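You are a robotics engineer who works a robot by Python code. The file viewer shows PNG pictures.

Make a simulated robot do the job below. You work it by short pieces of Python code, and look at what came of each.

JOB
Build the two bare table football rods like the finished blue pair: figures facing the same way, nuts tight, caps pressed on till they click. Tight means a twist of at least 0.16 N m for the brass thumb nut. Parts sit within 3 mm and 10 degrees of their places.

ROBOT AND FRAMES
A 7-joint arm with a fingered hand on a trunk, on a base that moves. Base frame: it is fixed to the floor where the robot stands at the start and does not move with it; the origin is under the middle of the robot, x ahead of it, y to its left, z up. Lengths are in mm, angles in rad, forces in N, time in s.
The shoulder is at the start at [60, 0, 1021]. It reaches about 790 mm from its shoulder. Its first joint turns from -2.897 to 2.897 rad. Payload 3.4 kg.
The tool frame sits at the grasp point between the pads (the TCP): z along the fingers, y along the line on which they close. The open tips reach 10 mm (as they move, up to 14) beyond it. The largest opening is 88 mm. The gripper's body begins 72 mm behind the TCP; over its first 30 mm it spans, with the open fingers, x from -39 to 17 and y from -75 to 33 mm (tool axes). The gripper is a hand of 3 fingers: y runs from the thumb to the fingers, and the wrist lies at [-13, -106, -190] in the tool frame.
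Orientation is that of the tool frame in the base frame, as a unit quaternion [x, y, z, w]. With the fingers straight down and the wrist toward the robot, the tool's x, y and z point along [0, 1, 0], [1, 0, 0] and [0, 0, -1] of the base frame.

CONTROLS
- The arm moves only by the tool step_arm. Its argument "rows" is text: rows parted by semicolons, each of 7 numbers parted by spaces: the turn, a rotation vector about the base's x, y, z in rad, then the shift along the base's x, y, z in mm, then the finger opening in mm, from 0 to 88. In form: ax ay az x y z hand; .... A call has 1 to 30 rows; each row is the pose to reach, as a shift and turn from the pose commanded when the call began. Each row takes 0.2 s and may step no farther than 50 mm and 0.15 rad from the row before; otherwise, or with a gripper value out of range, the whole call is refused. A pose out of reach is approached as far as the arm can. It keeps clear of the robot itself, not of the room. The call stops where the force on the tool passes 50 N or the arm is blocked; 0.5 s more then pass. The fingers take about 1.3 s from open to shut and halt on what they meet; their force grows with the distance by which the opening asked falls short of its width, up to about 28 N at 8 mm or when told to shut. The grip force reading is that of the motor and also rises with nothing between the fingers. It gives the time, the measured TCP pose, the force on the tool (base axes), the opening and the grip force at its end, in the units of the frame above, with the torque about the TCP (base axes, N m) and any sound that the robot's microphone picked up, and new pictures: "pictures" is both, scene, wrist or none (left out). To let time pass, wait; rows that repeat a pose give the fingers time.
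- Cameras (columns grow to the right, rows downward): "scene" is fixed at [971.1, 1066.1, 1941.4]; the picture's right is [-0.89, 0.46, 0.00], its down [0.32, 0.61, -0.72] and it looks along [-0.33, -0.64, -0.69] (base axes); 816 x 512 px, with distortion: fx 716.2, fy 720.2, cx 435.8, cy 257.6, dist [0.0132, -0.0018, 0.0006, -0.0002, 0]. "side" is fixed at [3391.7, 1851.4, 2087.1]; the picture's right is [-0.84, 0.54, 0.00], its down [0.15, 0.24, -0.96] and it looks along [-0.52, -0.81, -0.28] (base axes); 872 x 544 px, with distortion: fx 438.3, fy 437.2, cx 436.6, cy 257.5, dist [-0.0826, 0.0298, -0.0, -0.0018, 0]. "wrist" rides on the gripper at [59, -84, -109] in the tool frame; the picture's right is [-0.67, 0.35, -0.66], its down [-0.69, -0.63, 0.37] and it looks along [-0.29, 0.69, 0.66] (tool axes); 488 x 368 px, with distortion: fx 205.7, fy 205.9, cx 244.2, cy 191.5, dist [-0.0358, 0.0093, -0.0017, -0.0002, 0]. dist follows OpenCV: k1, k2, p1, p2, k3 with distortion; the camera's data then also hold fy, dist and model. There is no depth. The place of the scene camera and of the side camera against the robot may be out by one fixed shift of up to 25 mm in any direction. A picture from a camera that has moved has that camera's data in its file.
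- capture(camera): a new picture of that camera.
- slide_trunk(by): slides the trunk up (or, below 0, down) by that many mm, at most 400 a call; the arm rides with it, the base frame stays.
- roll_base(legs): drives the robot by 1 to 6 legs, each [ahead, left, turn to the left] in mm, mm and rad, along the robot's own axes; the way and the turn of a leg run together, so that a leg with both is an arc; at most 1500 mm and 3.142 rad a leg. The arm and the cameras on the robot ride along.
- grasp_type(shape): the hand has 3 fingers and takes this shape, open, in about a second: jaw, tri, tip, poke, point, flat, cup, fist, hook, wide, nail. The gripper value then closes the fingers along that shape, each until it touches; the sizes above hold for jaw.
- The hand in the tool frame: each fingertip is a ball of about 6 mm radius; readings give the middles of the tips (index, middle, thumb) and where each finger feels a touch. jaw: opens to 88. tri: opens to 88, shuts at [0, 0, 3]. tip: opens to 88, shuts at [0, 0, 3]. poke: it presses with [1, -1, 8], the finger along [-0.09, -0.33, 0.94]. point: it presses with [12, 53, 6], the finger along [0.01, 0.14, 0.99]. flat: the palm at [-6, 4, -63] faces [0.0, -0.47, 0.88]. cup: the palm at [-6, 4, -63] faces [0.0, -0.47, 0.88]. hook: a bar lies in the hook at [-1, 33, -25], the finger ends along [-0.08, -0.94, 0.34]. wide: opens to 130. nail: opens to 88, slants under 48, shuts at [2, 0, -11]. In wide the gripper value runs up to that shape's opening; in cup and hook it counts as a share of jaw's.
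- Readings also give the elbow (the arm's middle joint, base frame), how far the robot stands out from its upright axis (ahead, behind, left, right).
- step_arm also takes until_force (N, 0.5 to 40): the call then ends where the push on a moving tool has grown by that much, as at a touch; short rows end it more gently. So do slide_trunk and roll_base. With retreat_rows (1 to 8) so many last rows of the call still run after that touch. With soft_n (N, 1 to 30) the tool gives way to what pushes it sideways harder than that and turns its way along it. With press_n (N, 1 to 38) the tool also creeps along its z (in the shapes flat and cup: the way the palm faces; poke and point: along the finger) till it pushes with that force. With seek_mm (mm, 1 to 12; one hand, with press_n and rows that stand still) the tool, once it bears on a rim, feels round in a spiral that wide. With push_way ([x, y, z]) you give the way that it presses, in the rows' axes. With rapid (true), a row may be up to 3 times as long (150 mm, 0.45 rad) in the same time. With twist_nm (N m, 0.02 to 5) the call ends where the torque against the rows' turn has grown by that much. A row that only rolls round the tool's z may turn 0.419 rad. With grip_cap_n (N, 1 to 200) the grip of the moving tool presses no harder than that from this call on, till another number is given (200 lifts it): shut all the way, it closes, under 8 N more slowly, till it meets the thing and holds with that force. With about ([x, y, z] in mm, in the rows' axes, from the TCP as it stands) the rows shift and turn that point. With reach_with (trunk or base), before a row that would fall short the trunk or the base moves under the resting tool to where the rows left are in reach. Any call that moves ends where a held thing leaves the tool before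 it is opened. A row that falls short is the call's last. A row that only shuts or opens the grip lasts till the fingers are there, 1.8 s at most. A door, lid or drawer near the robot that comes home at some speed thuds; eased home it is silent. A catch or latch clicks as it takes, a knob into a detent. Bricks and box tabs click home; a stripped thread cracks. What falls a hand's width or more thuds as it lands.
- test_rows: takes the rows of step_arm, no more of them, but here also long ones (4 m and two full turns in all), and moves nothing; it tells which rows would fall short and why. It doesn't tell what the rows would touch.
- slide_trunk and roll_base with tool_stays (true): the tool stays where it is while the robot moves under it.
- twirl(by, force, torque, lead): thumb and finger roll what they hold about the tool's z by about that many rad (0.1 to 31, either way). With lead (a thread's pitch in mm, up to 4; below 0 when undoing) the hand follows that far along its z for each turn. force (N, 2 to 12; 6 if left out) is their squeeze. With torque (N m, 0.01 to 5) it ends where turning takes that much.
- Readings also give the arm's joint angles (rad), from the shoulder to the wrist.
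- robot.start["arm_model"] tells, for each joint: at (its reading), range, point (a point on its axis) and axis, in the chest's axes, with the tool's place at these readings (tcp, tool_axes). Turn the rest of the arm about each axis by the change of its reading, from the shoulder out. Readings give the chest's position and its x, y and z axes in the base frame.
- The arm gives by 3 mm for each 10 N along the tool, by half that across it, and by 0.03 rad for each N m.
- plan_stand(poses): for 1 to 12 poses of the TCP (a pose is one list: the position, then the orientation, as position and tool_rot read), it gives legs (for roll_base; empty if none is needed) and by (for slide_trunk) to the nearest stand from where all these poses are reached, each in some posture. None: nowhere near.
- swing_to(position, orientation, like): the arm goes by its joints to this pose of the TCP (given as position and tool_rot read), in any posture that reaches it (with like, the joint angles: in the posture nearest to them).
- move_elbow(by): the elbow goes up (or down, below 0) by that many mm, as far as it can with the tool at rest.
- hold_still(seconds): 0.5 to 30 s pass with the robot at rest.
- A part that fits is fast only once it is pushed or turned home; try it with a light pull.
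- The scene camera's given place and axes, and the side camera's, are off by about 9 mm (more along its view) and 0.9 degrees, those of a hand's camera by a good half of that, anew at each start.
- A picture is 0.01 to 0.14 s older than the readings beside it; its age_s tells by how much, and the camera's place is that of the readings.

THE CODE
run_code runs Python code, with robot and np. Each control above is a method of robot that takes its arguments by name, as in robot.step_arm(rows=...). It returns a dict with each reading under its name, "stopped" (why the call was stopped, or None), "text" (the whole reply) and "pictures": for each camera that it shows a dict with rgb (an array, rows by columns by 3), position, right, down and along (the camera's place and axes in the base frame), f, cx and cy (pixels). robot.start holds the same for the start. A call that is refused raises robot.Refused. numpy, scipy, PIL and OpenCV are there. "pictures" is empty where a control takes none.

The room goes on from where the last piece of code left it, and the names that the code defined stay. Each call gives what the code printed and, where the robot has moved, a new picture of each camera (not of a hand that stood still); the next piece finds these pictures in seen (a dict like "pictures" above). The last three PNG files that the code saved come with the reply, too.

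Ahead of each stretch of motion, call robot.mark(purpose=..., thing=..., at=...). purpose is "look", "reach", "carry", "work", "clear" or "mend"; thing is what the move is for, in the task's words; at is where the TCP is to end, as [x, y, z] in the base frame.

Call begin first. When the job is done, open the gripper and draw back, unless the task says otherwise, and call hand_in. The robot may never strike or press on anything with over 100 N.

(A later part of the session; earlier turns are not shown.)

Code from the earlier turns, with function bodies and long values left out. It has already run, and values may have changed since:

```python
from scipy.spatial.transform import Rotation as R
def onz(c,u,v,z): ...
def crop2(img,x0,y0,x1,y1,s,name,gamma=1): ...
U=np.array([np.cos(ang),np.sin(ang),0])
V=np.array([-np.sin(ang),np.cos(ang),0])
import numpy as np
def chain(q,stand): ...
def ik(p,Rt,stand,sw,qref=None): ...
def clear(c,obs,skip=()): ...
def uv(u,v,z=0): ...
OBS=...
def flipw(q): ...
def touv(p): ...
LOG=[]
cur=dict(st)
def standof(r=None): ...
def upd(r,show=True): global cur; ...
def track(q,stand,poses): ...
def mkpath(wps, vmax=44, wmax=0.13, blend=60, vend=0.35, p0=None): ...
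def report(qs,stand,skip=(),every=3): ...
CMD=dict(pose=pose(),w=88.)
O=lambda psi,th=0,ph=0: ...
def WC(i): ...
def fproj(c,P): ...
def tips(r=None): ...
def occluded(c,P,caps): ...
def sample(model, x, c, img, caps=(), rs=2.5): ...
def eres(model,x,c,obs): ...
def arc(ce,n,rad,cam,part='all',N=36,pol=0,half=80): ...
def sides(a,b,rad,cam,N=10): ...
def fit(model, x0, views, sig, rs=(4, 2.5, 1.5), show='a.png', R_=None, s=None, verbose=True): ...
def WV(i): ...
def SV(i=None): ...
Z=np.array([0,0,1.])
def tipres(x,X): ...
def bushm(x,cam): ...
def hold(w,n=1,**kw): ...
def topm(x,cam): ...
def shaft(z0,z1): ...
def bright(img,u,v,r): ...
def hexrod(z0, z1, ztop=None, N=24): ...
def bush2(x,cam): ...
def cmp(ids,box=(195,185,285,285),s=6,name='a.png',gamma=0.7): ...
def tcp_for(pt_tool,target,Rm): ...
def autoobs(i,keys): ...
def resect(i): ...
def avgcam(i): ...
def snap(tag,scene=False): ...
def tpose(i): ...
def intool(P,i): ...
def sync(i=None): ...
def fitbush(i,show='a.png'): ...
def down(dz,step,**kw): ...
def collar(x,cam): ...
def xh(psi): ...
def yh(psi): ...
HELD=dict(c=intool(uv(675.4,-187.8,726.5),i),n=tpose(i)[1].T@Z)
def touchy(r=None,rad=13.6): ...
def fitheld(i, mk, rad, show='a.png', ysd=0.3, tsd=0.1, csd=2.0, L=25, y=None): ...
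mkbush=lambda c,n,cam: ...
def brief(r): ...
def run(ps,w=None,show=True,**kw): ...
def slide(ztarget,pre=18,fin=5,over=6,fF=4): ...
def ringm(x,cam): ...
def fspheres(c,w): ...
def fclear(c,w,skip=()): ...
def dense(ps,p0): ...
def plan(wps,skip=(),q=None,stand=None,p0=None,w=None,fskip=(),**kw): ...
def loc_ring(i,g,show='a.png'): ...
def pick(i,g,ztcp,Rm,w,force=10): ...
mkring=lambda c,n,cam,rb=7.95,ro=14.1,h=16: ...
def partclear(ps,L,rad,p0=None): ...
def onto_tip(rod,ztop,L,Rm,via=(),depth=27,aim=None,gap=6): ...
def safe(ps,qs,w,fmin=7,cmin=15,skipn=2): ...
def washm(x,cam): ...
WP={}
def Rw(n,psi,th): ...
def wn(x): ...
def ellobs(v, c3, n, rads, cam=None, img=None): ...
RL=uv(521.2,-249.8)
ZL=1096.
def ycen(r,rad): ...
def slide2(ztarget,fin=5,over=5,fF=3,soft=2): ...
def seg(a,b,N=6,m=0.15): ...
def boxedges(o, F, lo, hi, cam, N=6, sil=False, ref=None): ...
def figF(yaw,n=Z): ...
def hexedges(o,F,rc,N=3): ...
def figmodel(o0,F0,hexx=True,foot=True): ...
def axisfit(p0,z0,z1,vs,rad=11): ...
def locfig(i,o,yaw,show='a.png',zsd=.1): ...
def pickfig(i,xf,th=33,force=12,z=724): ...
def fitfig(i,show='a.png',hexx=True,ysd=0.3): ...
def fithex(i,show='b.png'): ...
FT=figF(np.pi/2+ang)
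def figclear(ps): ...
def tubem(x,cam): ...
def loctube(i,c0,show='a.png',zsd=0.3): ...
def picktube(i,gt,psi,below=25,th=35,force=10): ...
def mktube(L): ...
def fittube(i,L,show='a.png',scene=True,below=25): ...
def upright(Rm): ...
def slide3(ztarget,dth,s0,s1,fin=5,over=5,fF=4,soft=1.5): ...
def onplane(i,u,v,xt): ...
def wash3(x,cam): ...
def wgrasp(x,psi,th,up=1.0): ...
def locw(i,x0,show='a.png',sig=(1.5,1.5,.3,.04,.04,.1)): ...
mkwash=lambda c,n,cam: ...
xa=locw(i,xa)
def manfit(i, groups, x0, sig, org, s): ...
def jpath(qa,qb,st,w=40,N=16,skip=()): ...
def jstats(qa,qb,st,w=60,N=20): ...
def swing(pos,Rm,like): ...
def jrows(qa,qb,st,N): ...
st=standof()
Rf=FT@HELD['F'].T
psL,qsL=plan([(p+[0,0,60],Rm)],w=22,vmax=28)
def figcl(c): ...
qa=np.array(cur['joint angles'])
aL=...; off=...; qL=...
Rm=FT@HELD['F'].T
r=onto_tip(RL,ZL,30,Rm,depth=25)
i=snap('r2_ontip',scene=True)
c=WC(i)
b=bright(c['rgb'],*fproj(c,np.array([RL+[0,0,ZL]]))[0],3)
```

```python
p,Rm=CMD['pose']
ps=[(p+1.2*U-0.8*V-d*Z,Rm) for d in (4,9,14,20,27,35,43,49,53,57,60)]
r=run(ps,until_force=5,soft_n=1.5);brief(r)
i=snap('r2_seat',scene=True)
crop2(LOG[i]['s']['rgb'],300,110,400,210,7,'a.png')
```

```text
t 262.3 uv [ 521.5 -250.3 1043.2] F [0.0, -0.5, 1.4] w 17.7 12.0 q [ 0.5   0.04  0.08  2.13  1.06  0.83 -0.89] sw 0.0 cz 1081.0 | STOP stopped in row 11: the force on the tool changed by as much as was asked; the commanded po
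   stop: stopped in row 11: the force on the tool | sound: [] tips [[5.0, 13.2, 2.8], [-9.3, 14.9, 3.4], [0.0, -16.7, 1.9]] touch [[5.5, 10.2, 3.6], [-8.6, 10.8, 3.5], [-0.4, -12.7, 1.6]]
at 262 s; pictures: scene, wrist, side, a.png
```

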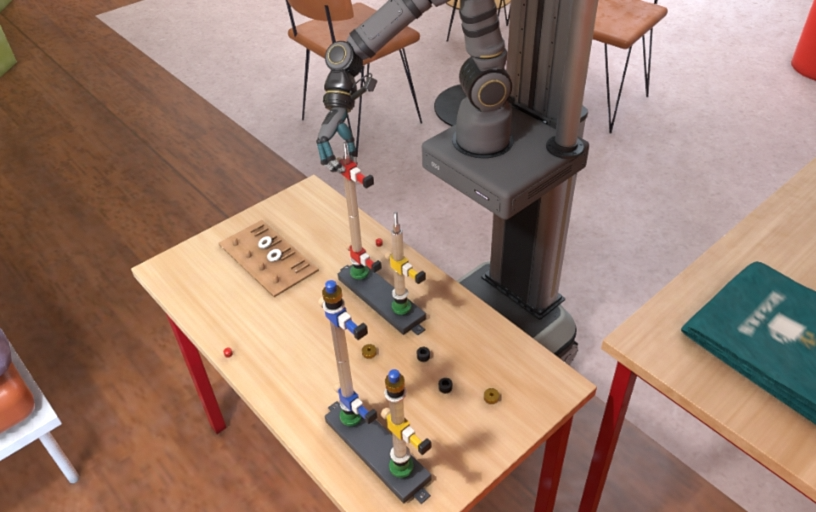

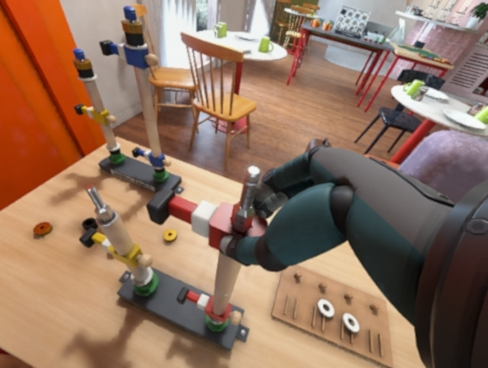

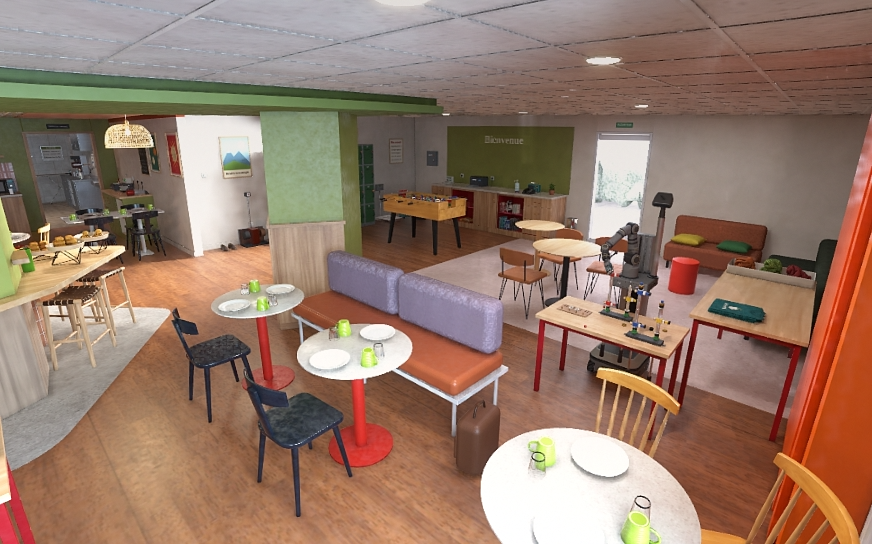

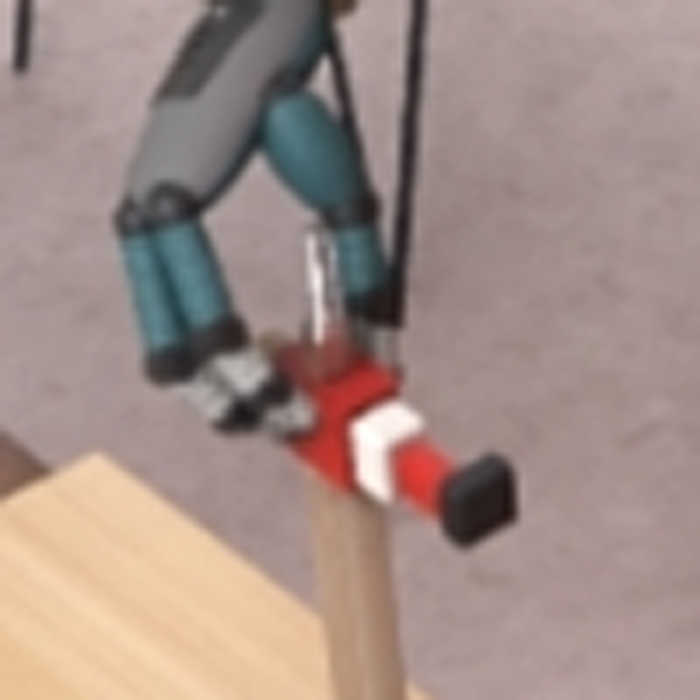

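```python
OBS['Lfig2']=(RL-26*V+1033.5*Z,RL+60*V+1033.5*Z,13)
print({k:(touv(v[:3]),np.round([v[3:5]@U[:2],v[3:5]@V[:2]],2)) for k,v in WP.items()})
st=standof()
for k in ('wB','wC'):
    x=WP[k] if k in WP else WP[k[1]]
    n=wn(x);lev=np.degrees(np.arctan2(n@V,n@U))-90
    for psi in (lev+10,lev):
      for th in (20,30):
        g,Rg,n=wgrasp(x,psi,th,up=0)
        print(k,round(psi),th,'abs lean',np.degrees(np.arcsin(Rg[2,0])).round(1),'tips',[touv(g+Rg@t) for t in ([0,28,4],[0,-29.7,2.2])])
        for sw in (-0.4,0,0.4):
            q=ik(g,Rg,st,sw)
            if q is not None:print('    ',sw,q.round(2),flipw(q)[4:].round(2),clear(chain(q,st),OBS)[:3])
```

```text
{'wA': (array([ 603.8, -399. ,  719.3]), array([ 0.05, -0.4 ])), 'wB': (array([ 624.3, -457.7,  717.4]), array([ 0.29, -0.07])), 'wC': (array([ 615.6, -511.8,  718.7]), array([ 0.34, -0.2 ])), 'wD': (array([ 614. , -564.1,  721.9]), array([-0.02, -0.04]))}
wB -94 20 abs lean 3.6 tips [array([ 622. , -486.6,  713.5]), array([ 625.7, -429.2,  718.3])]
     -0.4 [ 0.02  1.34 -0.39  1.11 -0.35  0.66  1.83] [ 2.79 -0.66 -1.31] (-20, 'Lfig2', 'fore')
     0 [ 0.25  1.29  0.    1.11 -0.89  0.77  2.07] [ 2.26 -0.77 -1.07] (10, 'Lfig2', 'fore')
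     0.4 [ 0.48  1.34  0.39  1.11 -1.31  0.94  2.19] [ 1.83 -0.94 -0.96] (39, 'Lfig2', 'fore')
wB -94 30 abs lean 13.6 tips [array([ 622.2, -486.7,  713.5]), array([ 625.6, -429.2,  718.2])]
     -0.4 [-0.01  1.26 -0.39  1.32 -0.57  0.42  2.15] [ 2.57 -0.42 -0.99] (-14, 'Lfig2', 'fore')
     0 [ 0.27  1.21  0.    1.32 -1.17  0.59  2.45] [ 1.97 -0.59 -0.69] (16, 'Lfig2', 'fore')
     0.4 [ 0.54  1.26  0.39  1.32 -1.56  0.81  2.53] [ 1.59 -0.81 -0.62] (47, 'Lfig2', 'fore')
wB -104 20 abs lean 3.4 tips [array([ 617., -486.,  715.]), array([ 630.7, -429.9,  716.8])]
     -0.4 [ 0.03  1.42 -0.38  0.95 -0.36  0.86  1.98] [ 2.78 -0.86 -1.16] (-27, 'Lfig2', 'fore')
     0 [ 0.22  1.38  0.    0.95 -0.83  0.96  2.15] [ 2.31 -0.96 -0.99] (-3, 'Lfig2', 'fore')
     0.4 [ 0.42  1.42  0.38  0.95 -1.24  1.1   2.25] [ 1.9  -1.1  -0.89] (26, 'Lfig2', 'fore')
wB -104 30 abs lean 13.4 tips [array([ 617.1, -486. ,  715. ]), array([ 630.5, -429.9,  716.8])]
     -0.4 [-0.03  1.32 -0.39  1.2  -0.54  0.62  2.27] [ 2.6  -0.62 -0.87] (-25, 'Lfig2', 'fore')
     0 [ 0.22  1.28  0.    1.2  -1.05  0.77  2.5 ] [ 2.09 -0.77 -0.65] (-1, 'Lfig2', 'fore')
     0.4 [ 0.47  1.32  0.39  1.2  -1.45  0.97  2.58] [ 1.69 -0.97 -0.56] (30, 'Lfig2', 'fore')
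wC -110 20 abs lean -1.0 tips [array([ 605. , -538.8,  714.3]), array([ 624.9, -484.9,  720. ])]
     -0.4 [ 0.23  1.58 -0.38  0.57 -0.22  1.09  1.78] [ 2.93 -1.09 -1.36] (23, 'Lfig2', 'fore')
     0 [ 0.35  1.56  0.    0.57 -0.65  1.13  1.89] [ 2.49 -1.13 -1.26] (43, 'Lfig2', 'fore')
     0.4 [ 0.47  1.58  0.38  0.57 -1.06  1.21  1.96] [ 2.08 -1.21 -1.18] (64, 'Lfig2', 'fore')
wC -110 30 abs lean 9.0 tips [array([ 605.2, -538.8,  714.4]), array([ 624.8, -484.8,  720. ])]
     -0.4 [ 0.15  1.4  -0.38  0.98 -0.32  0.76  2.  ] [ 2.83 -0.76 -1.14] (13, 'Lfig2', 'fore')
     0 [ 0.35  1.36  0.    0.98 -0.82  0.85  2.2 ] [ 2.32 -0.85 -0.94] (44, 'Lfig2', 'fore')
     0.4 [ 0.55  1.4   0.38  0.98 -1.25  1.    2.31] [ 1.9  -1.   -0.83] (73, 'Lfig2', 'fore')
wC -120 20 abs lean -1.4 tips [array([ 600.4, -536.7,  716.3]), array([ 629.4, -486.9,  718.1])]
wC -120 30 abs lean 8.6 tips [array([ 600.5, -536.8,  716.3]), array([ 629.3, -486.8,  718.1])]
     -0.4 [ 0.16  1.52 -0.38  0.73 -0.33  1.01  2.14] [ 2.82 -1.01 -1.  ] (6, 'Lfig2', 'fore')
     0 [ 0.31  1.49  0.    0.73 -0.77  1.08  2.27] [ 2.37 -1.08 -0.88] (31, 'Lfig2', 'fore')
     0.4 [ 0.46  1.52  0.38  0.73 -1.18  1.19  2.35] [ 1.96 -1.19 -0.8 ] (56, 'Lfig2', 'fore')
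at 262 s; pictures: none, as the robot has not moved
```

```python
p,Rm=CMD['pose']
ps,qs=plan([(p-34*V+30*Z,Rm),(uv(530,-345,1085),O(-10,30))],w=44,blend=25)
qa=qs[-1]
for psi,th in ((-125,33),(-125,38)):
  g,Rg,n=wgrasp(WP['wC'],psi,th,up=0)
  for sw in (0.3,0.5,0.7):
    qb=ik(g+[0,0,32],Rg,st,sw);qb=flipw(qb)
    qs2=track(qb,st,[(g+[0,0,z],Rg) for z in (20,10,0)])
    print(psi,th,sw,qb.round(2),jstats(qa,qb,st,44),qs2[-1].round(2),clear(chain(qs2[-1],st),OBS)[:3])
```

```text
rows 4 minclear (42, 'L', 'hand') at 0 jm 0.49 at 0 min|q6| 0.89 end q [ 0.59  0.04 -0.01  1.96  0.92  0.89 -0.76] sw -0.0 maxdq 0.08
   fingers (10, 'Lfig2') at 0 [13, 36, 53, 64]
-125 33 0.3 [ 0.42  1.42  0.29  0.81  2.04 -1.22 -0.69] (588, 199, 42, 64, np.float64(2.11)) [ 0.4   1.55  0.29  0.68  2.04 -1.21 -0.71] (43, 'Lfig2', 'fore')
-125 33 0.5 [ 0.5   1.45  0.48  0.81  1.85 -1.29 -0.67] (586, 199, 54, 64, np.float64(2.18)) [ 0.47  1.57  0.47  0.67  1.84 -1.27 -0.69] (55, 'Lfig2', 'fore')
-125 33 0.7 [ 0.57  1.5   0.67  0.81  1.66 -1.36 -0.65] (586, 200, 61, 64, np.float64(2.25)) [ 0.53  1.61  0.66  0.67  1.65 -1.33 -0.68] (65, 'Lfig2', 'fore')
-125 38 0.3 [ 0.44  1.36  0.29  0.96  1.95 -1.15 -0.53] (558, 181, 41, 64, np.float64(2.04)) [ 0.42  1.47  0.28  0.85  1.94 -1.13 -0.53] (43, 'Lfig2', 'fore')
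-125 38 0.5 [ 0.53  1.4   0.48  0.96  1.76 -1.23 -0.51] (555, 180, 53, 64, np.float64(2.12)) [ 0.5   1.51  0.47  0.85  1.75 -1.21 -0.51] (56, 'Lfig2', 'fore')
-125 38 0.7 [ 0.61  1.45  0.67  0.96  1.58 -1.31 -0.5 ] (554, 180, 61, 64, np.float64(2.2)) [ 0.58  1.56  0.65  0.85  1.56 -1.28 -0.51] (68, 'Lfig2', 'fore')
at 262 s; pictures: none, as the robot has not moved
```

```python
g,Rg,n=wgrasp(WP['wC'],-125,35,up=0)
qb=flipw(ik(g+[0,0,34],Rg,st,0.6));print(jstats(qa,qb,st,44))
robot.mark(purpose='clear',thing='red figure',at=[float(x) for x in ps[-1][0]])
r=hold(40)
r=run(ps,w=[40,44,56,70])
robot.mark(purpose='reach',thing='washer',at=[float(x) for x in g])
def tryswing(pos,Rm,like,n=3):
    for k in range(n):
        try:return swing(pos+[0,0,2*k],Rm,like)
        except robot.Refused as e:print('refused',k,e)
r=tryswing(g+[0,0,34],Rg,qb)
if r is not None:
    upd(robot.grasp_type(shape='tip'));CMD['w']=88
    i=snap('wC_hover',scene=True);xC=locw(i,WP['wC']);xB=locw(i,WP['wB'],show='b.png')
```

```text
(570, 191, 58, 64, np.float64(2.19))
t 263.6 uv [ 521.7 -250.3 1043. ] F [-0.2, 0.2, 0.4] w 38.6 0.2 q [ 0.5   0.04  0.08  2.13  1.06  0.83 -0.89] sw 0.0 cz 1081.1 
t 265.0 uv [ 530.6 -345.1 1085.5] F [-0.4, -0.7, 0.0] w 71.4 0.0 q [ 0.58  0.04 -0.02  1.96  0.92  0.89 -0.76] sw -0.0 cz 1081.1 
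t 267.9 stop None uv [ 613.9 -511.9  754. ] F [0.7, -0.5, -0.9] w 71.7 0.2 q [ 0.54  1.44  0.54  0.88  1.75 -1.29 -0.59] sw 0.56 cz 1080.4
t 268.9 stop None uv [ 614.  -511.9  754.1] F [0.4, -0.3, 0.9] w 77.2 0.0 q [ 0.54  1.43  0.54  0.88  1.75 -1.29 -0.59] sw 0.56 cz 1080.4
 fit rms [0.35] sd [0.18 0.18 0.29 0.02 0.02 0.1 ]
[ 617.  -510.9  718.6] slope 0.34 -0.2 tcp [ 613.9 -512.7  754. ]
 fit rms [0.22] sd [0.19 0.27 0.3  0.04 0.03 0.1 ]
[ 625.5 -456.9  717.4] slope 0.29 -0.07 tcp [ 613.9 -512.7  754. ]
at 269 s; pictures: scene, wrist, side, a.png, b.png
```

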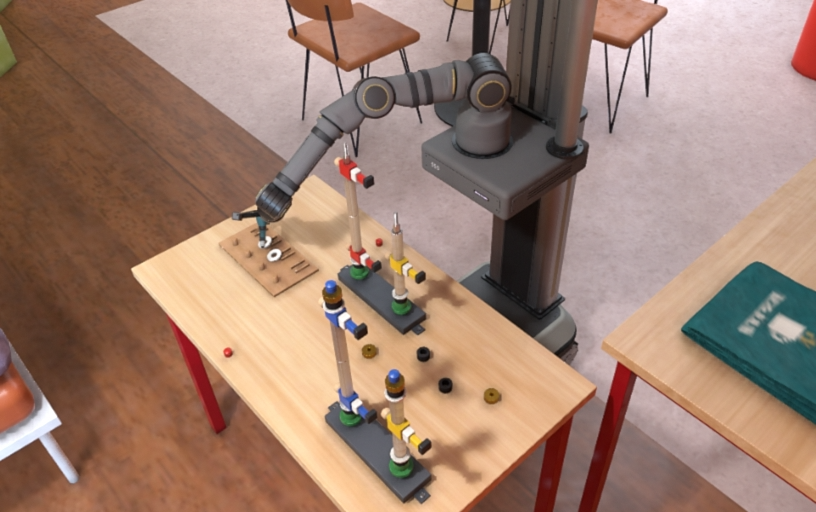

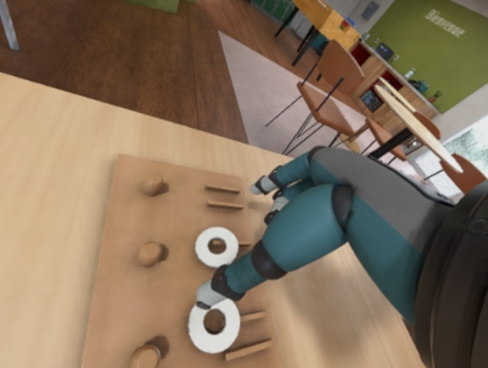

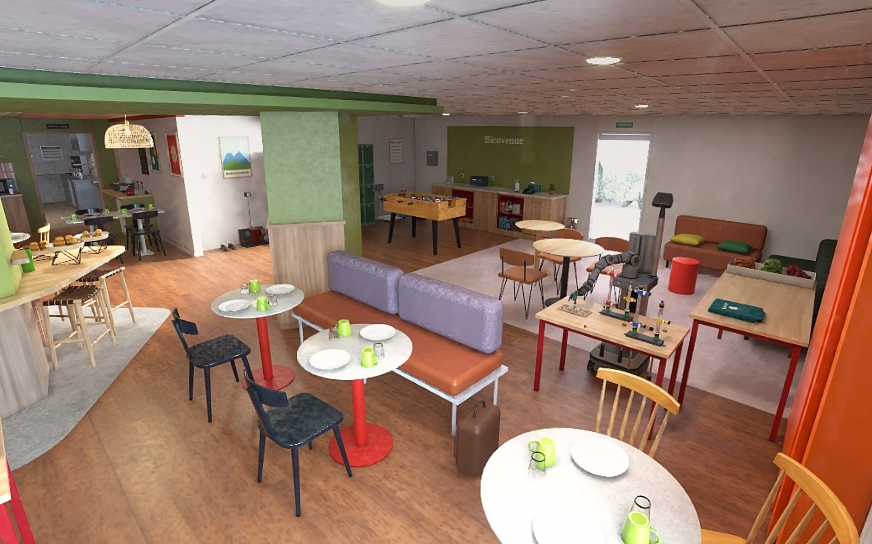

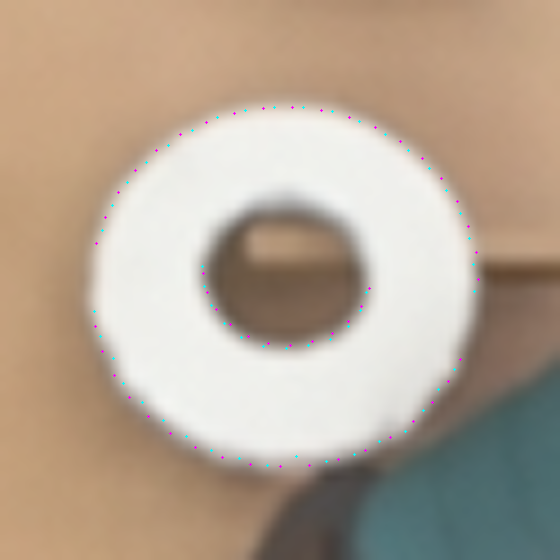

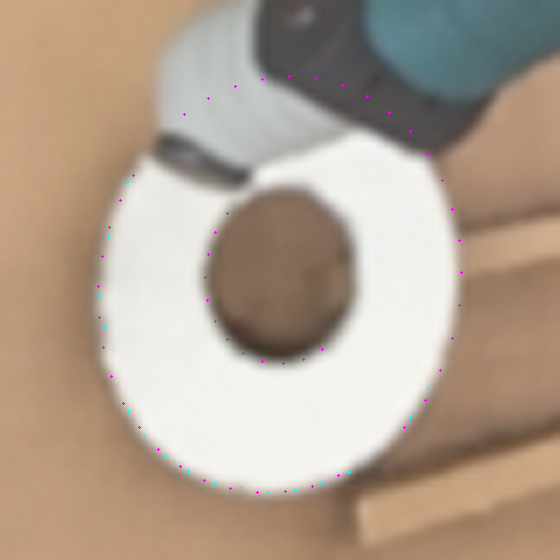

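```python
tags={l['tag']:k for k,l in enumerate(LOG)}
vs=[i,tags['tC_hover'],tags['tA_hover']]
print(vs)
for nm,x0 in (('C',xC),('B',xB)):
    for vv in (vs[:2],[vs[0],vs[2]],vs):
        try:
            x,_=fit(wash3,np.r_[x0[:5],3],[WV(k) for k in vv],(2,2,2,.06,.06,.1),show='a.png' if nm=='C' else 'b.png',rs=(3,2,1.5));n=wn(x);print(nm,vv,touv(x[:3]),round(n@U/n[2],2),round(n@V/n[2],2),'low edge bottom',round(x[2]-3*n[2]-18*np.hypot(n[0],n[1]),1))
        except Exception as e:print(nm,vv,'err',e)
    if nm=='C':xC3=x
    else:xB3=x
```

```text
[80, 71, 60]
 fit rms [0.24, 0.16] sd [0.07 0.1  0.22 0.01 0.02 0.1 ]
C [80, 71] [ 615.  -512.3  714.8] 0.32 -0.14 low edge bottom 706.0
 fit rms [0.25, 1.79] sd [0.24 0.26 0.52 0.03 0.02 0.1 ]
C [80, 60] [ 616.1 -511.5  716.9] 0.31 -0.17 low edge bottom 708.0
 fit rms [0.17, 0.19, 2.06] sd [0.07 0.09 0.22 0.01 0.02 0.1 ]
C [80, 71, 60] [ 615.  -512.3  714.9] 0.31 -0.15 low edge bottom 706.2
 fit rms [0.79, 0.31] sd [0.09 0.13 0.37 0.02 0.03 0.1 ]
B [80, 71] [ 624.3 -457.2  713.2] 0.28 -0.08 low edge bottom 705.3
 fit rms [0.98, 0.13] sd [0.12 0.18 0.43 0.02 0.02 0.1 ]
B [80, 60] [ 624.6 -458.4  716.4] 0.27 -0.09 low edge bottom 708.6
 fit rms [2.45, 0.44, 0.54] sd [0.12 0.1  0.36 0.02 0.02 0.1 ]
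B [80, 71, 60] [ 623.9 -458.1  717.1] 0.34 -0.08 low edge bottom 708.4
at 269 s; pictures: a.png, b.png
```

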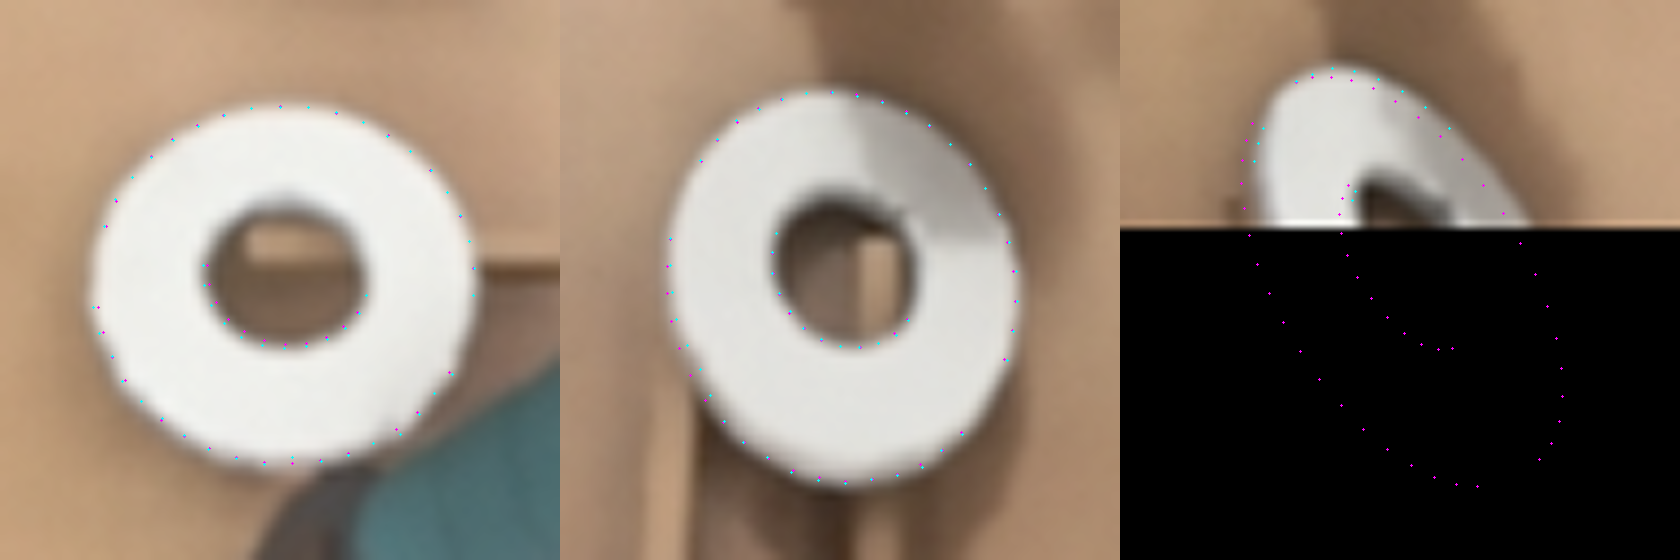

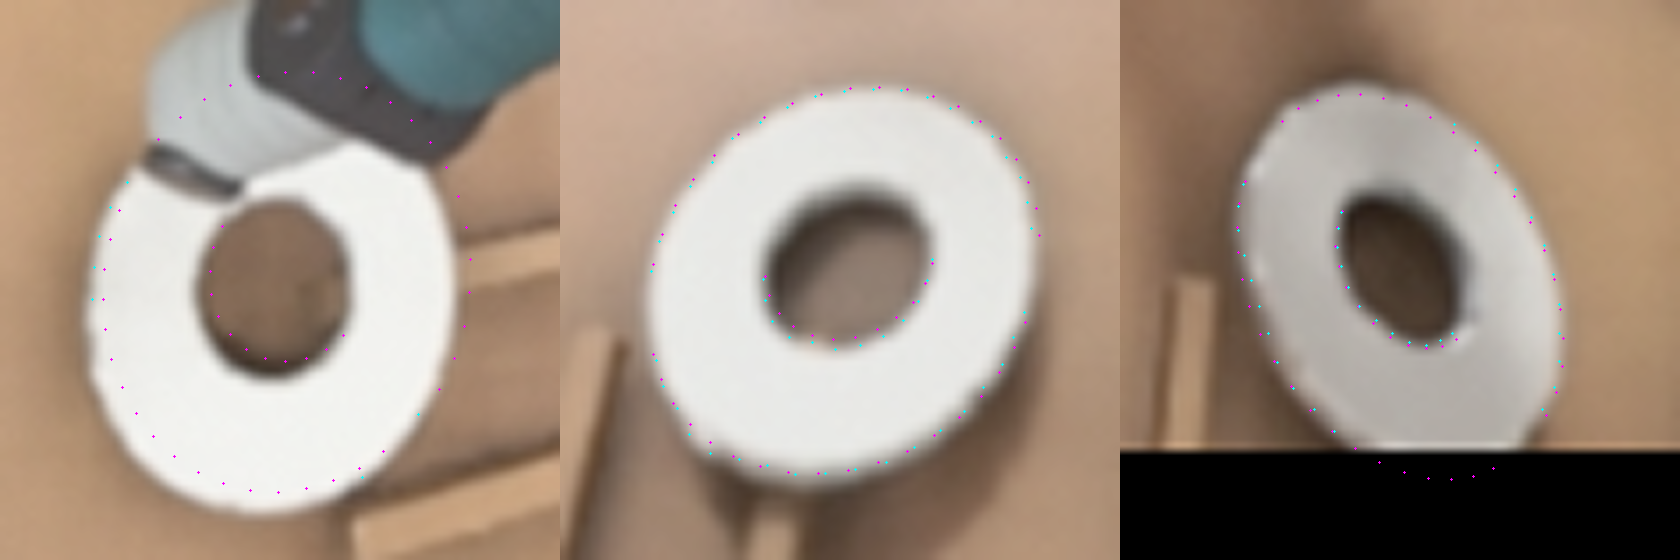

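```python
for k,x0 in ((i,xC),(tags['tC_hover'],xC),(tags['tC_hover'],xB),(tags['wA_down'],xa),(tags['wA_hover'],xa)):
    x=locw(k,x0,sig=(4,4,4,.05,.05,.1))
print(LOG[i].keys())
for k in range(3):
    r=robot.capture(camera='wrist');c=r['pictures']['wrist'];print(np.array(c['position']).round(1),np.array(c['along']).round(4),r.get('position'))
print(WC(i)['position'],WC(i)['along'],tpose(i)[0])
c=chain(np.array(cur['joint angles']),standof());print(c['p'])
```

```text
fit rms [0.22] sd [0.41 0.45 1.01 0.03 0.03 0.1 ]
[ 615.9 -511.6  716.3] slope 0.33 -0.17 tcp [ 613.9 -512.7  754. ]
 fit rms [0.16] sd [0.26 0.16 1.41 0.02 0.02 0.1 ]
[ 614.7 -512.2  716.7] slope 0.33 -0.17 tcp [ 665.9 -506.9  804.5]
 fit rms [0.21] sd [0.22 0.26 1.42 0.03 0.02 0.1 ]
[ 624.3 -457.3  713.2] slope 0.28 -0.07 tcp [ 665.9 -506.9  804.5]
 fit rms [0.15] sd [0.73 0.16 1.01 0.02 0.02 0.1 ]
[ 596.4 -396.8  717.2] slope -0.01 -0.0 tcp [ 595.2 -398.1  720.1]
 fit rms [0.16] sd [0.74 0.15 1.18 0.02 0.02 0.1 ]
[ 596.  -396.6  717.6] slope -0.01 -0.0 tcp [ 595.6 -398.9  729.7]
dict_keys(['tag', 'w', 'r', 's', 'w0'])
[ 786.9 -257.9  869.6] [-0.3503 -0.6392 -0.6846] None
[ 786.9 -257.9  869.6] [-0.3503 -0.6392 -0.6846] None
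[ 786.9 -257.9  869.6] [-0.3503 -0.6392 -0.6846] None
[ 788.02019016 -255.72405875  870.77888124] [-0.36161828 -0.63053994 -0.68676896] [ 728.27860982 -330.70009046  753.99004875]
[ 729.23302073 -331.26267302  754.67394493]
at 269 s; pictures: a.png
```

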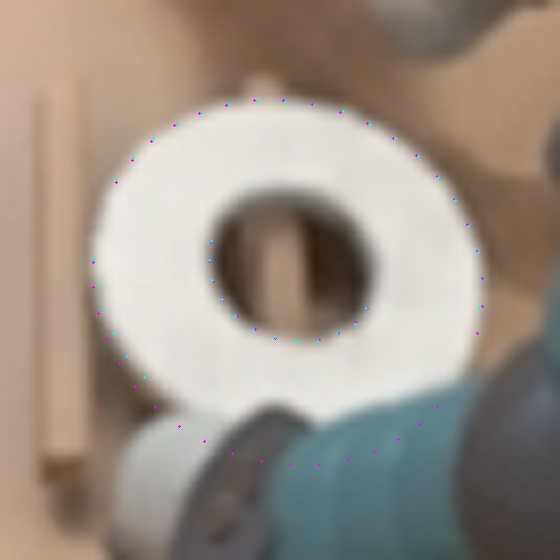

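```python
xC=locw(i,np.r_[uv(616.7,-511.1,718.0),xC[3:]],sig=(1.5,1.5,.1,.04,.04,.1))
TT=np.array([[-0.3,27.6,3.8],[0.5,-29.6,2.1]])
def wpose(x,psi,th,up=0):
    n=wn(x);Rg=Rw(n,psi,th);d=Rg@(TT[0]-TT[1]);d/=np.linalg.norm(d);ax=np.cross(d,n);ax/=np.linalg.norm(ax)
    Rg=R.from_rotvec(-ax*np.arcsin(d@n)*0.8).as_matrix()@Rg
    g=x[:3]+(up-1.5)*n-Rg@TT.mean(0);print('tips',[touv(g+Rg@t) for t in TT],'off plane',[round((g+Rg@t-x[:3])@n+1.5,1) for t in TT]);return g,Rg
g,Rg=wpose(xC,-124,35,up=-0.2)
sync(i)
ps,qs=plan([(g+[0,0,12],Rg),(g,Rg)],w=44,vmax=10,blend=4)
r=run(ps,w=44);brief(r)
i=snap('wC_down');print([touv(t) for t in tips()])
x1=locw(i,xC,sig=(1.5,1.5,.1,.04,.04,.1));x2=locw(i,xC,sig=(4,4,4,.05,.05,.1))
```

```text
fit rms [0.34] sd [0.14 0.14 0.1  0.02 0.02 0.1 ]
[ 616.8 -511.1  718. ] slope 0.35 -0.2 tcp [ 613.9 -512.7  754. ]
tips [array([ 600.3, -534.5,  717.1]), array([ 632.1, -487. ,  715.7])] off plane [np.float64(-0.4), np.float64(-0.0)]
 rows 5 minclear (55, 'Lfig2', 'fore') at 2 jm 0.5 at 4 min|q6| 1.27 end q [ 0.49  1.56  0.52  0.75  1.73 -1.27 -0.62] sw 0.55 maxdq 0.04
   fingers (185, 'plate1') at 4 [195, 191, 188, 186, 185]
t 270.8 uv [ 614.1 -510.1  720. ] F [0.4, -0.4, 1.0] w 43.3 0.0 q [ 0.49  1.56  0.52  0.74  1.74 -1.27 -0.63] sw 0.56 cz 1080.4 
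   stop: - | sound: [] tips [[0.7, 27.7, 2.5], [-8.7, -3.2, -40.3], [0.3, -29.0, 3.0]] touch None
[array([ 599.7, -533.9,  719.2]), array([ 602.4, -496. ,  757. ]), array([ 631. , -486.7,  715.6])]
 fit rms [0.22] sd [0.16 0.15 0.1  0.02 0.01 0.1 ]
[ 616.  -511.1  718. ] slope 0.35 -0.17 tcp [ 614.5 -510.8  720.4]
 fit rms [0.19] sd [0.46 0.62 0.93 0.02 0.02 0.1 ]
[ 615.2 -511.6  717. ] slope 0.34 -0.15 tcp [ 614.5 -510.8  720.4]
at 271 s; pictures: scene, wrist, side, a.png
```

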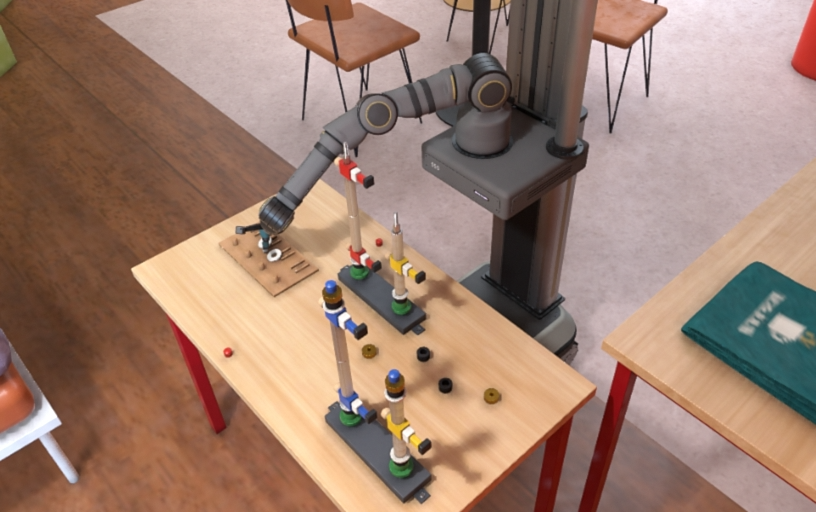

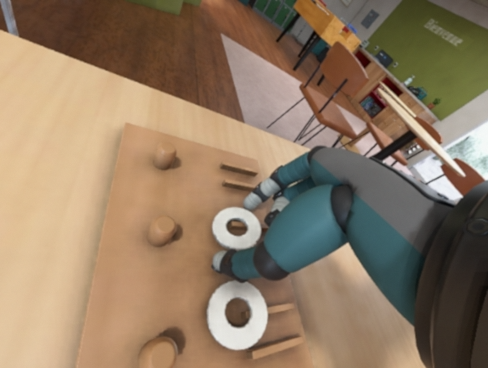

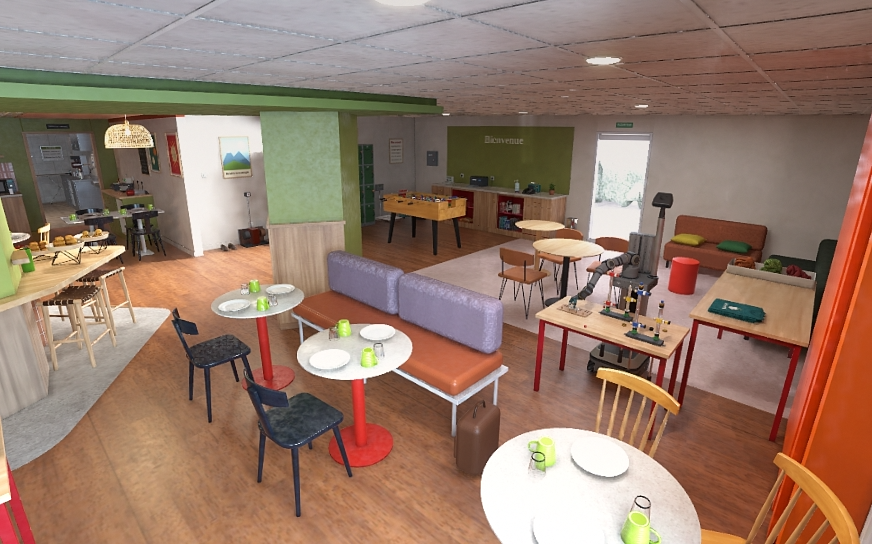

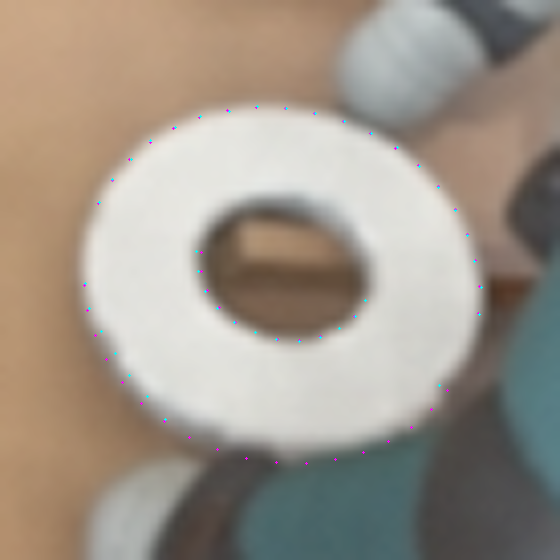

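```python
k=tags['wA_down'];xk=locw(k,xa,sig=(4,4,4,.05,.05,.1))
for kk,x in ((k,xk),(i,x2)):
    p,Rm=tpose(kk);c=(x[:3]-p)@Rm;n=Rm.T@wn(x);print(c.round(2),n.round(3),'tips above mid',[round((t-c)@n+1.5,1) for t in TT],'lateral',[round((t-c)@np.cross([0,1,0],n),1) for t in TT])
cmp([k,i],name='b.png')
```

```text
fit rms [0.15] sd [0.73 0.16 1.01 0.02 0.02 0.1 ]
[ 596.4 -396.8  717.2] slope -0.01 -0.0 tcp [ 595.2 -398.1  720.1]
[0.02 0.38 3.4 ] [ 0.493  0.015 -0.87 ] tips above mid [np.float64(1.4), np.float64(2.4)] lateral [np.float64(0.1), np.float64(0.2)]
[0.25 0.01 3.56] [ 0.551 -0.009 -0.834] tips above mid [np.float64(0.8), np.float64(3.1)] lateral [np.float64(0.3), np.float64(0.6)]
at 271 s; pictures: a.png, b.png
```

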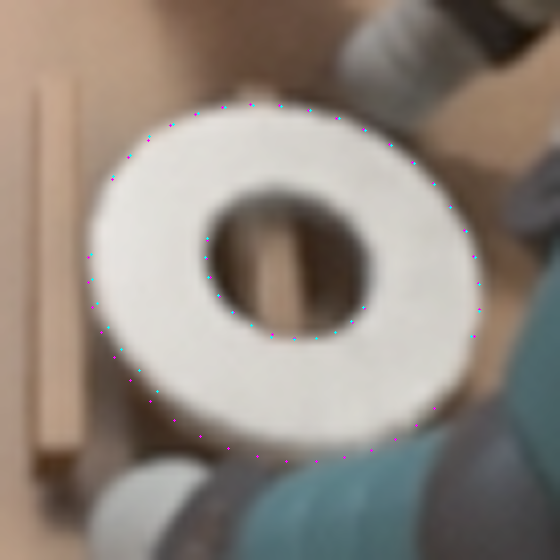

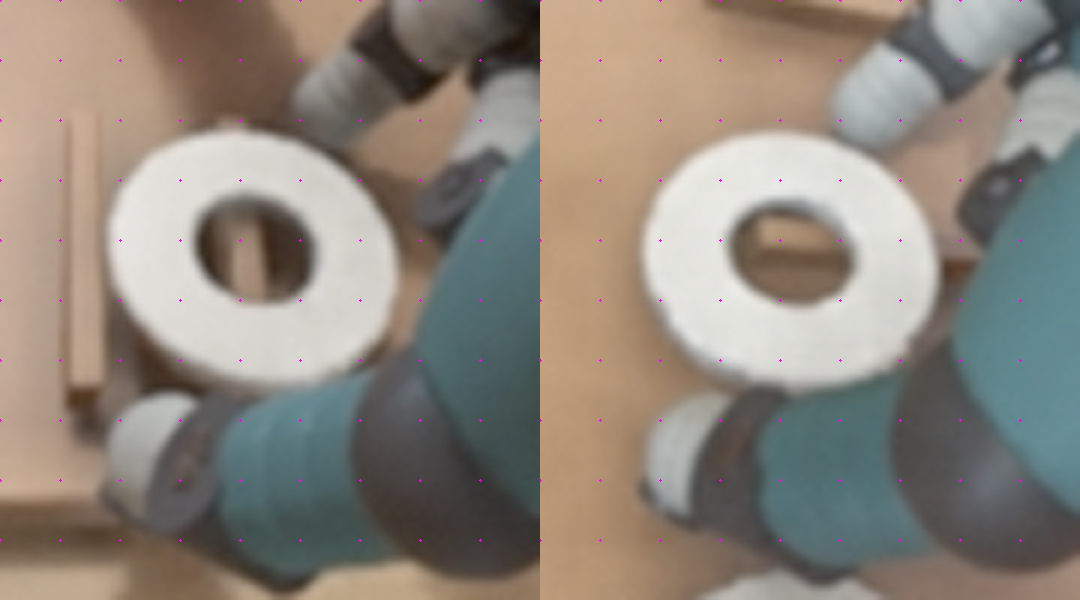

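```python
p,Rm=CMD['pose']
r=run([(p-0.7*Z,Rm)],w=20,grip_cap_n=5);brief(r)
i=snap('wC_pinch');print([touv(t) for t in tips()])
x3=locw(i,x2,sig=(4,4,4,.05,.05,.1));p,Rm=tpose(i);print(((x3[:3]-p)@Rm).round(2),(Rm.T@wn(x3)).round(3))
cmp([tags['wA_pinch'],i],name='b.png')
```

```text
t 271.9 uv [ 615.9 -508.5  717.6] F [0.1, 0.3, 0.4] w 31.4 4.8 q [ 0.48  1.57  0.52  0.73  1.74 -1.27 -0.63] sw 0.56 cz 1080.4 
   stop: - | sound: [] tips [[0.1, 20.9, 2.9], [-7.7, -3.4, -45.2], [-0.1, -20.9, 2.6]] touch [[-0.2, 16.7, 3.0], None, [-1.1, -16.6, 2.8]]
[array([ 604.9, -526.4,  715.9]), array([ 604.3, -493.9,  759.6]), array([ 627.9, -491.6,  713.9])]
 fit rms [0.12] sd [0.43 0.58 0.86 0.02 0.02 0.1 ]
[ 615.5 -511.1  715.8] slope 0.35 -0.15 tcp [ 614.8 -510.2  718.5]
[0.43 0.16 2.84] [ 0.551 -0.015 -0.834]
at 272 s; pictures: scene, wrist, side, a.png, b.png
```

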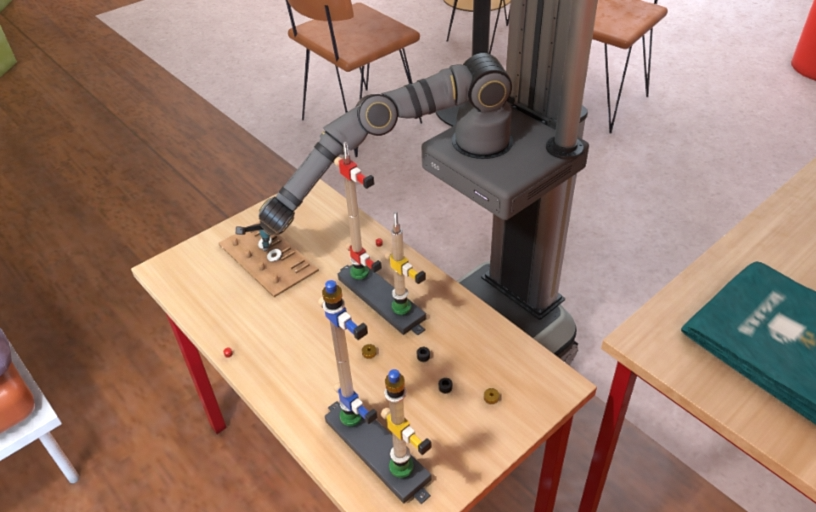

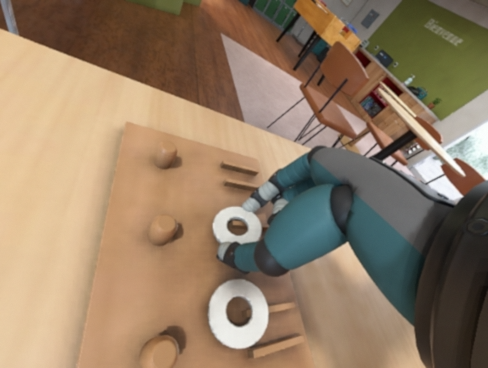

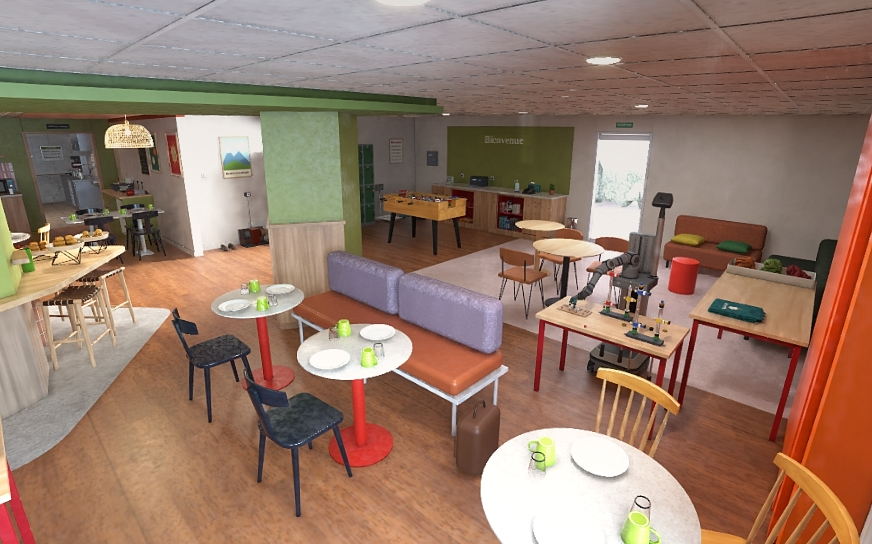

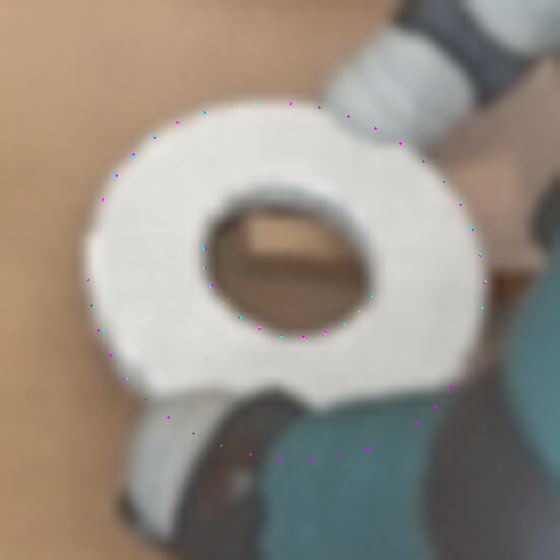

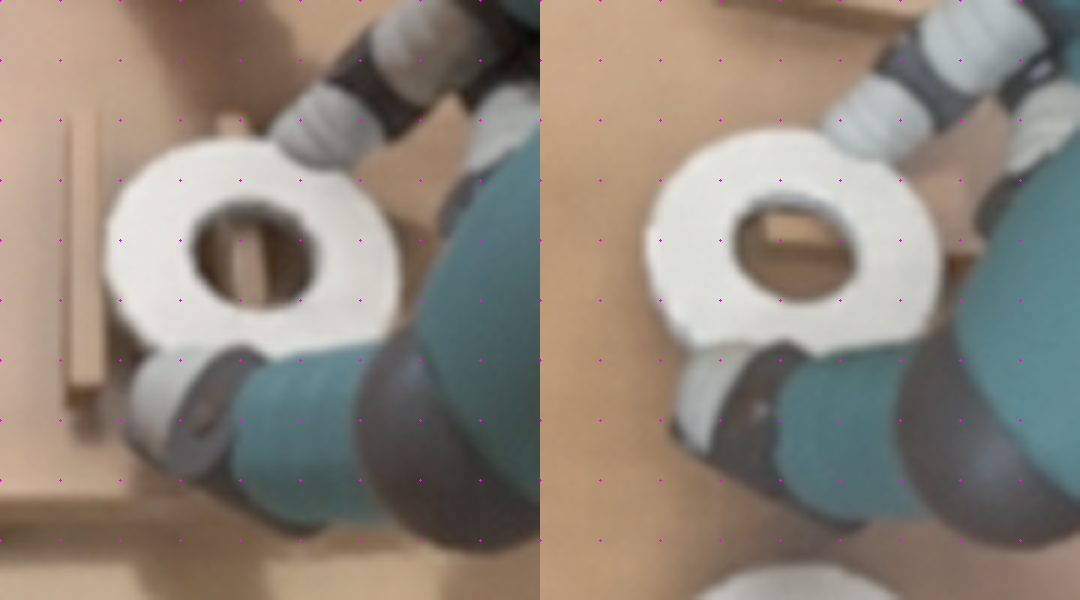

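```python
HELD.clear();HELD['c']=np.array([0.9,-0.3,1.8]);HELD['n']=np.array([0.551,-0.012,-0.834])
p,Rm=CMD['pose'];q0=np.array(cur['joint angles']);st=standof()
for psi in (-130,-115,-100,-85,-70):
    Rt=upright(O(psi,33));a=tcp_for(HELD['c'],RL+[0,0,ZL+22],Rt)
    ps=mkpath([(p+[0,0,30],Rm),(uv(590,-470,900),O((psi-124)/2,24)),(uv(550,-350,1110),Rt),(uv(528,-275,1140),Rt),(a,Rt),(a-[0,0,66],Rt)],p0=CMD['pose'],blend=25)
    qs=track(q0,st,ps);print(psi,end=' ');report(qs,st,skip=());print('     ',[clear(chain(q,st),OBS)[0] for q in qs])
```

```text
-130  rows 16 minclear (25, 'L', 'wrist') at 6 jm 0.18 at 12 min|q6| 1.28 end q [ 0.41  0.43  0.94  1.77  2.16 -1.72  0.08] sw 0.36 maxdq 0.23
      [54, 49, 43, 39, 38, 31, 25, 26, 31, 49, 61, 74, 79, 53, 32, 25]
-115  rows 16 minclear (17, 'L', 'wrist') at 6 jm 0.47 at 12 min|q6| 1.22 end q [ 0.58  0.27  1.06  1.96  2.12 -1.49 -0.1 ] sw 0.25 maxdq 0.26
      [55, 50, 43, 36, 28, 22, 17, 24, 34, 52, 64, 76, 81, 53, 33, 25]
-100  rows 16 minclear (22, 'L', 'wrist') at 6 jm 0.39 at 12 min|q6| 1.0 end q [ 0.97  0.    1.33  2.13  2.19 -1.14 -0.35] sw 0.0 maxdq 0.29
      [55, 51, 43, 35, 24, 23, 22, 34, 45, 61, 71, 79, 83, 53, 33, 25]
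-85  rows 16 minclear (25, 'L', 'hand') at 15 jm 0.15 at 12 min|q6| 0.65 end q [ 1.03 -0.42  1.18  2.27  2.6  -0.65 -0.88] sw -0.42 maxdq 0.32
      [55, 51, 44, 32, 26, 34, 38, 50, 60, 73, 80, 84, 84, 53, 33, 25]
-70  rows 16 minclear (25, 'L', 'hand') at 15 jm -0.12 at 12 min|q6| 0.38 end q [ 0.97 -0.5   0.99  2.37  2.91 -0.38 -1.42] sw -0.46 maxdq 0.48
      [55, 52, 46, 35, 33, 45, 56, 68, 71, 85, 91, 90, 87, 54, 33, 25]
at 272 s; pictures: none, as the robot has not moved
```

```python
Rt=upright(O(-113,33));a=tcp_for(HELD['c'],RL+[0,0,ZL+22],Rt)
ps,qs=plan([(p+[0,0,30],Rm),(uv(598,-505,900),O(-120,22)),(uv(560,-440,1105),Rt),(uv(530,-300,1142),Rt),(a,Rt)],w=32,blend=30)
print([clear(chain(q,st),OBS)[0] for q in qs]);partclear(ps,3,18)
safe(ps,qs,32,cmin=30)
robot.mark(purpose='carry',thing='washer',at=[float(x) for x in RL+[0,0,1056]])
r=run(ps);brief(r)
i=snap('wC_overL',scene=True)
p,Rm=tpose(i);n=Rm@HELD['n'];x=locw(i,np.r_[p+Rm@(HELD['c']+[-0.5,0.5,1]),n[:2]/n[2]],sig=(2,2,2,.1,.1,.1));print(((x[:3]-p)@Rm).round(2),(Rm.T@wn(x)).round(3))
cmp([i-1,i],name='b.png')
```

```text
rows 16 minclear (55, 'Lfig2', 'fore') at 0 jm 0.49 at 15 min|q6| 1.16 end q [ 0.71  0.1   1.15  1.85  2.24 -1.51 -0.34] sw 0.11 maxdq 0.22
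   fingers (17, 'L') at 15 [193, 202, 209, 209, 188, 164, 146, 136, 137, 139, 116, 86, 59, 35, 20, 17]
[55, 56, 58, 63, 65, 68, 65, 75, 91, 105, 97, 87, 84, 84, 76, 72]
   part [201, 205, 216, 225, 233, 210, 185, 167, 154, 144, 121, 96, 62, 34, 21, 16] min 16
t 276.5 uv [ 519.5 -248.8 1119.9] F [0.0, 0.7, 0.2] w 31.5 4.7 q [ 0.72  0.11  1.14  1.85  2.23 -1.51 -0.34] sw 0.12 cz 1082.4 
   stop: - | sound: [] tips [[0.1, 20.9, 2.9], [-8.5, -2.5, -47.0], [-0.1, -20.9, 2.6]] touch [[-0.1, 16.8, 3.4], None, [-0.7, -16.6, 2.2]]
 fit rms [0.26] sd [0.18 0.69 0.98 0.03 0.03 0.1 ]
[ 520.5 -251.2 1116.7] slope -0.03 0.01 tcp [ 518.2 -249.8 1119.8]
[0.51 0.42 4.06] [ 0.52  -0.012 -0.854]
at 277 s; pictures: scene, wrist, side, a.png, b.png
```

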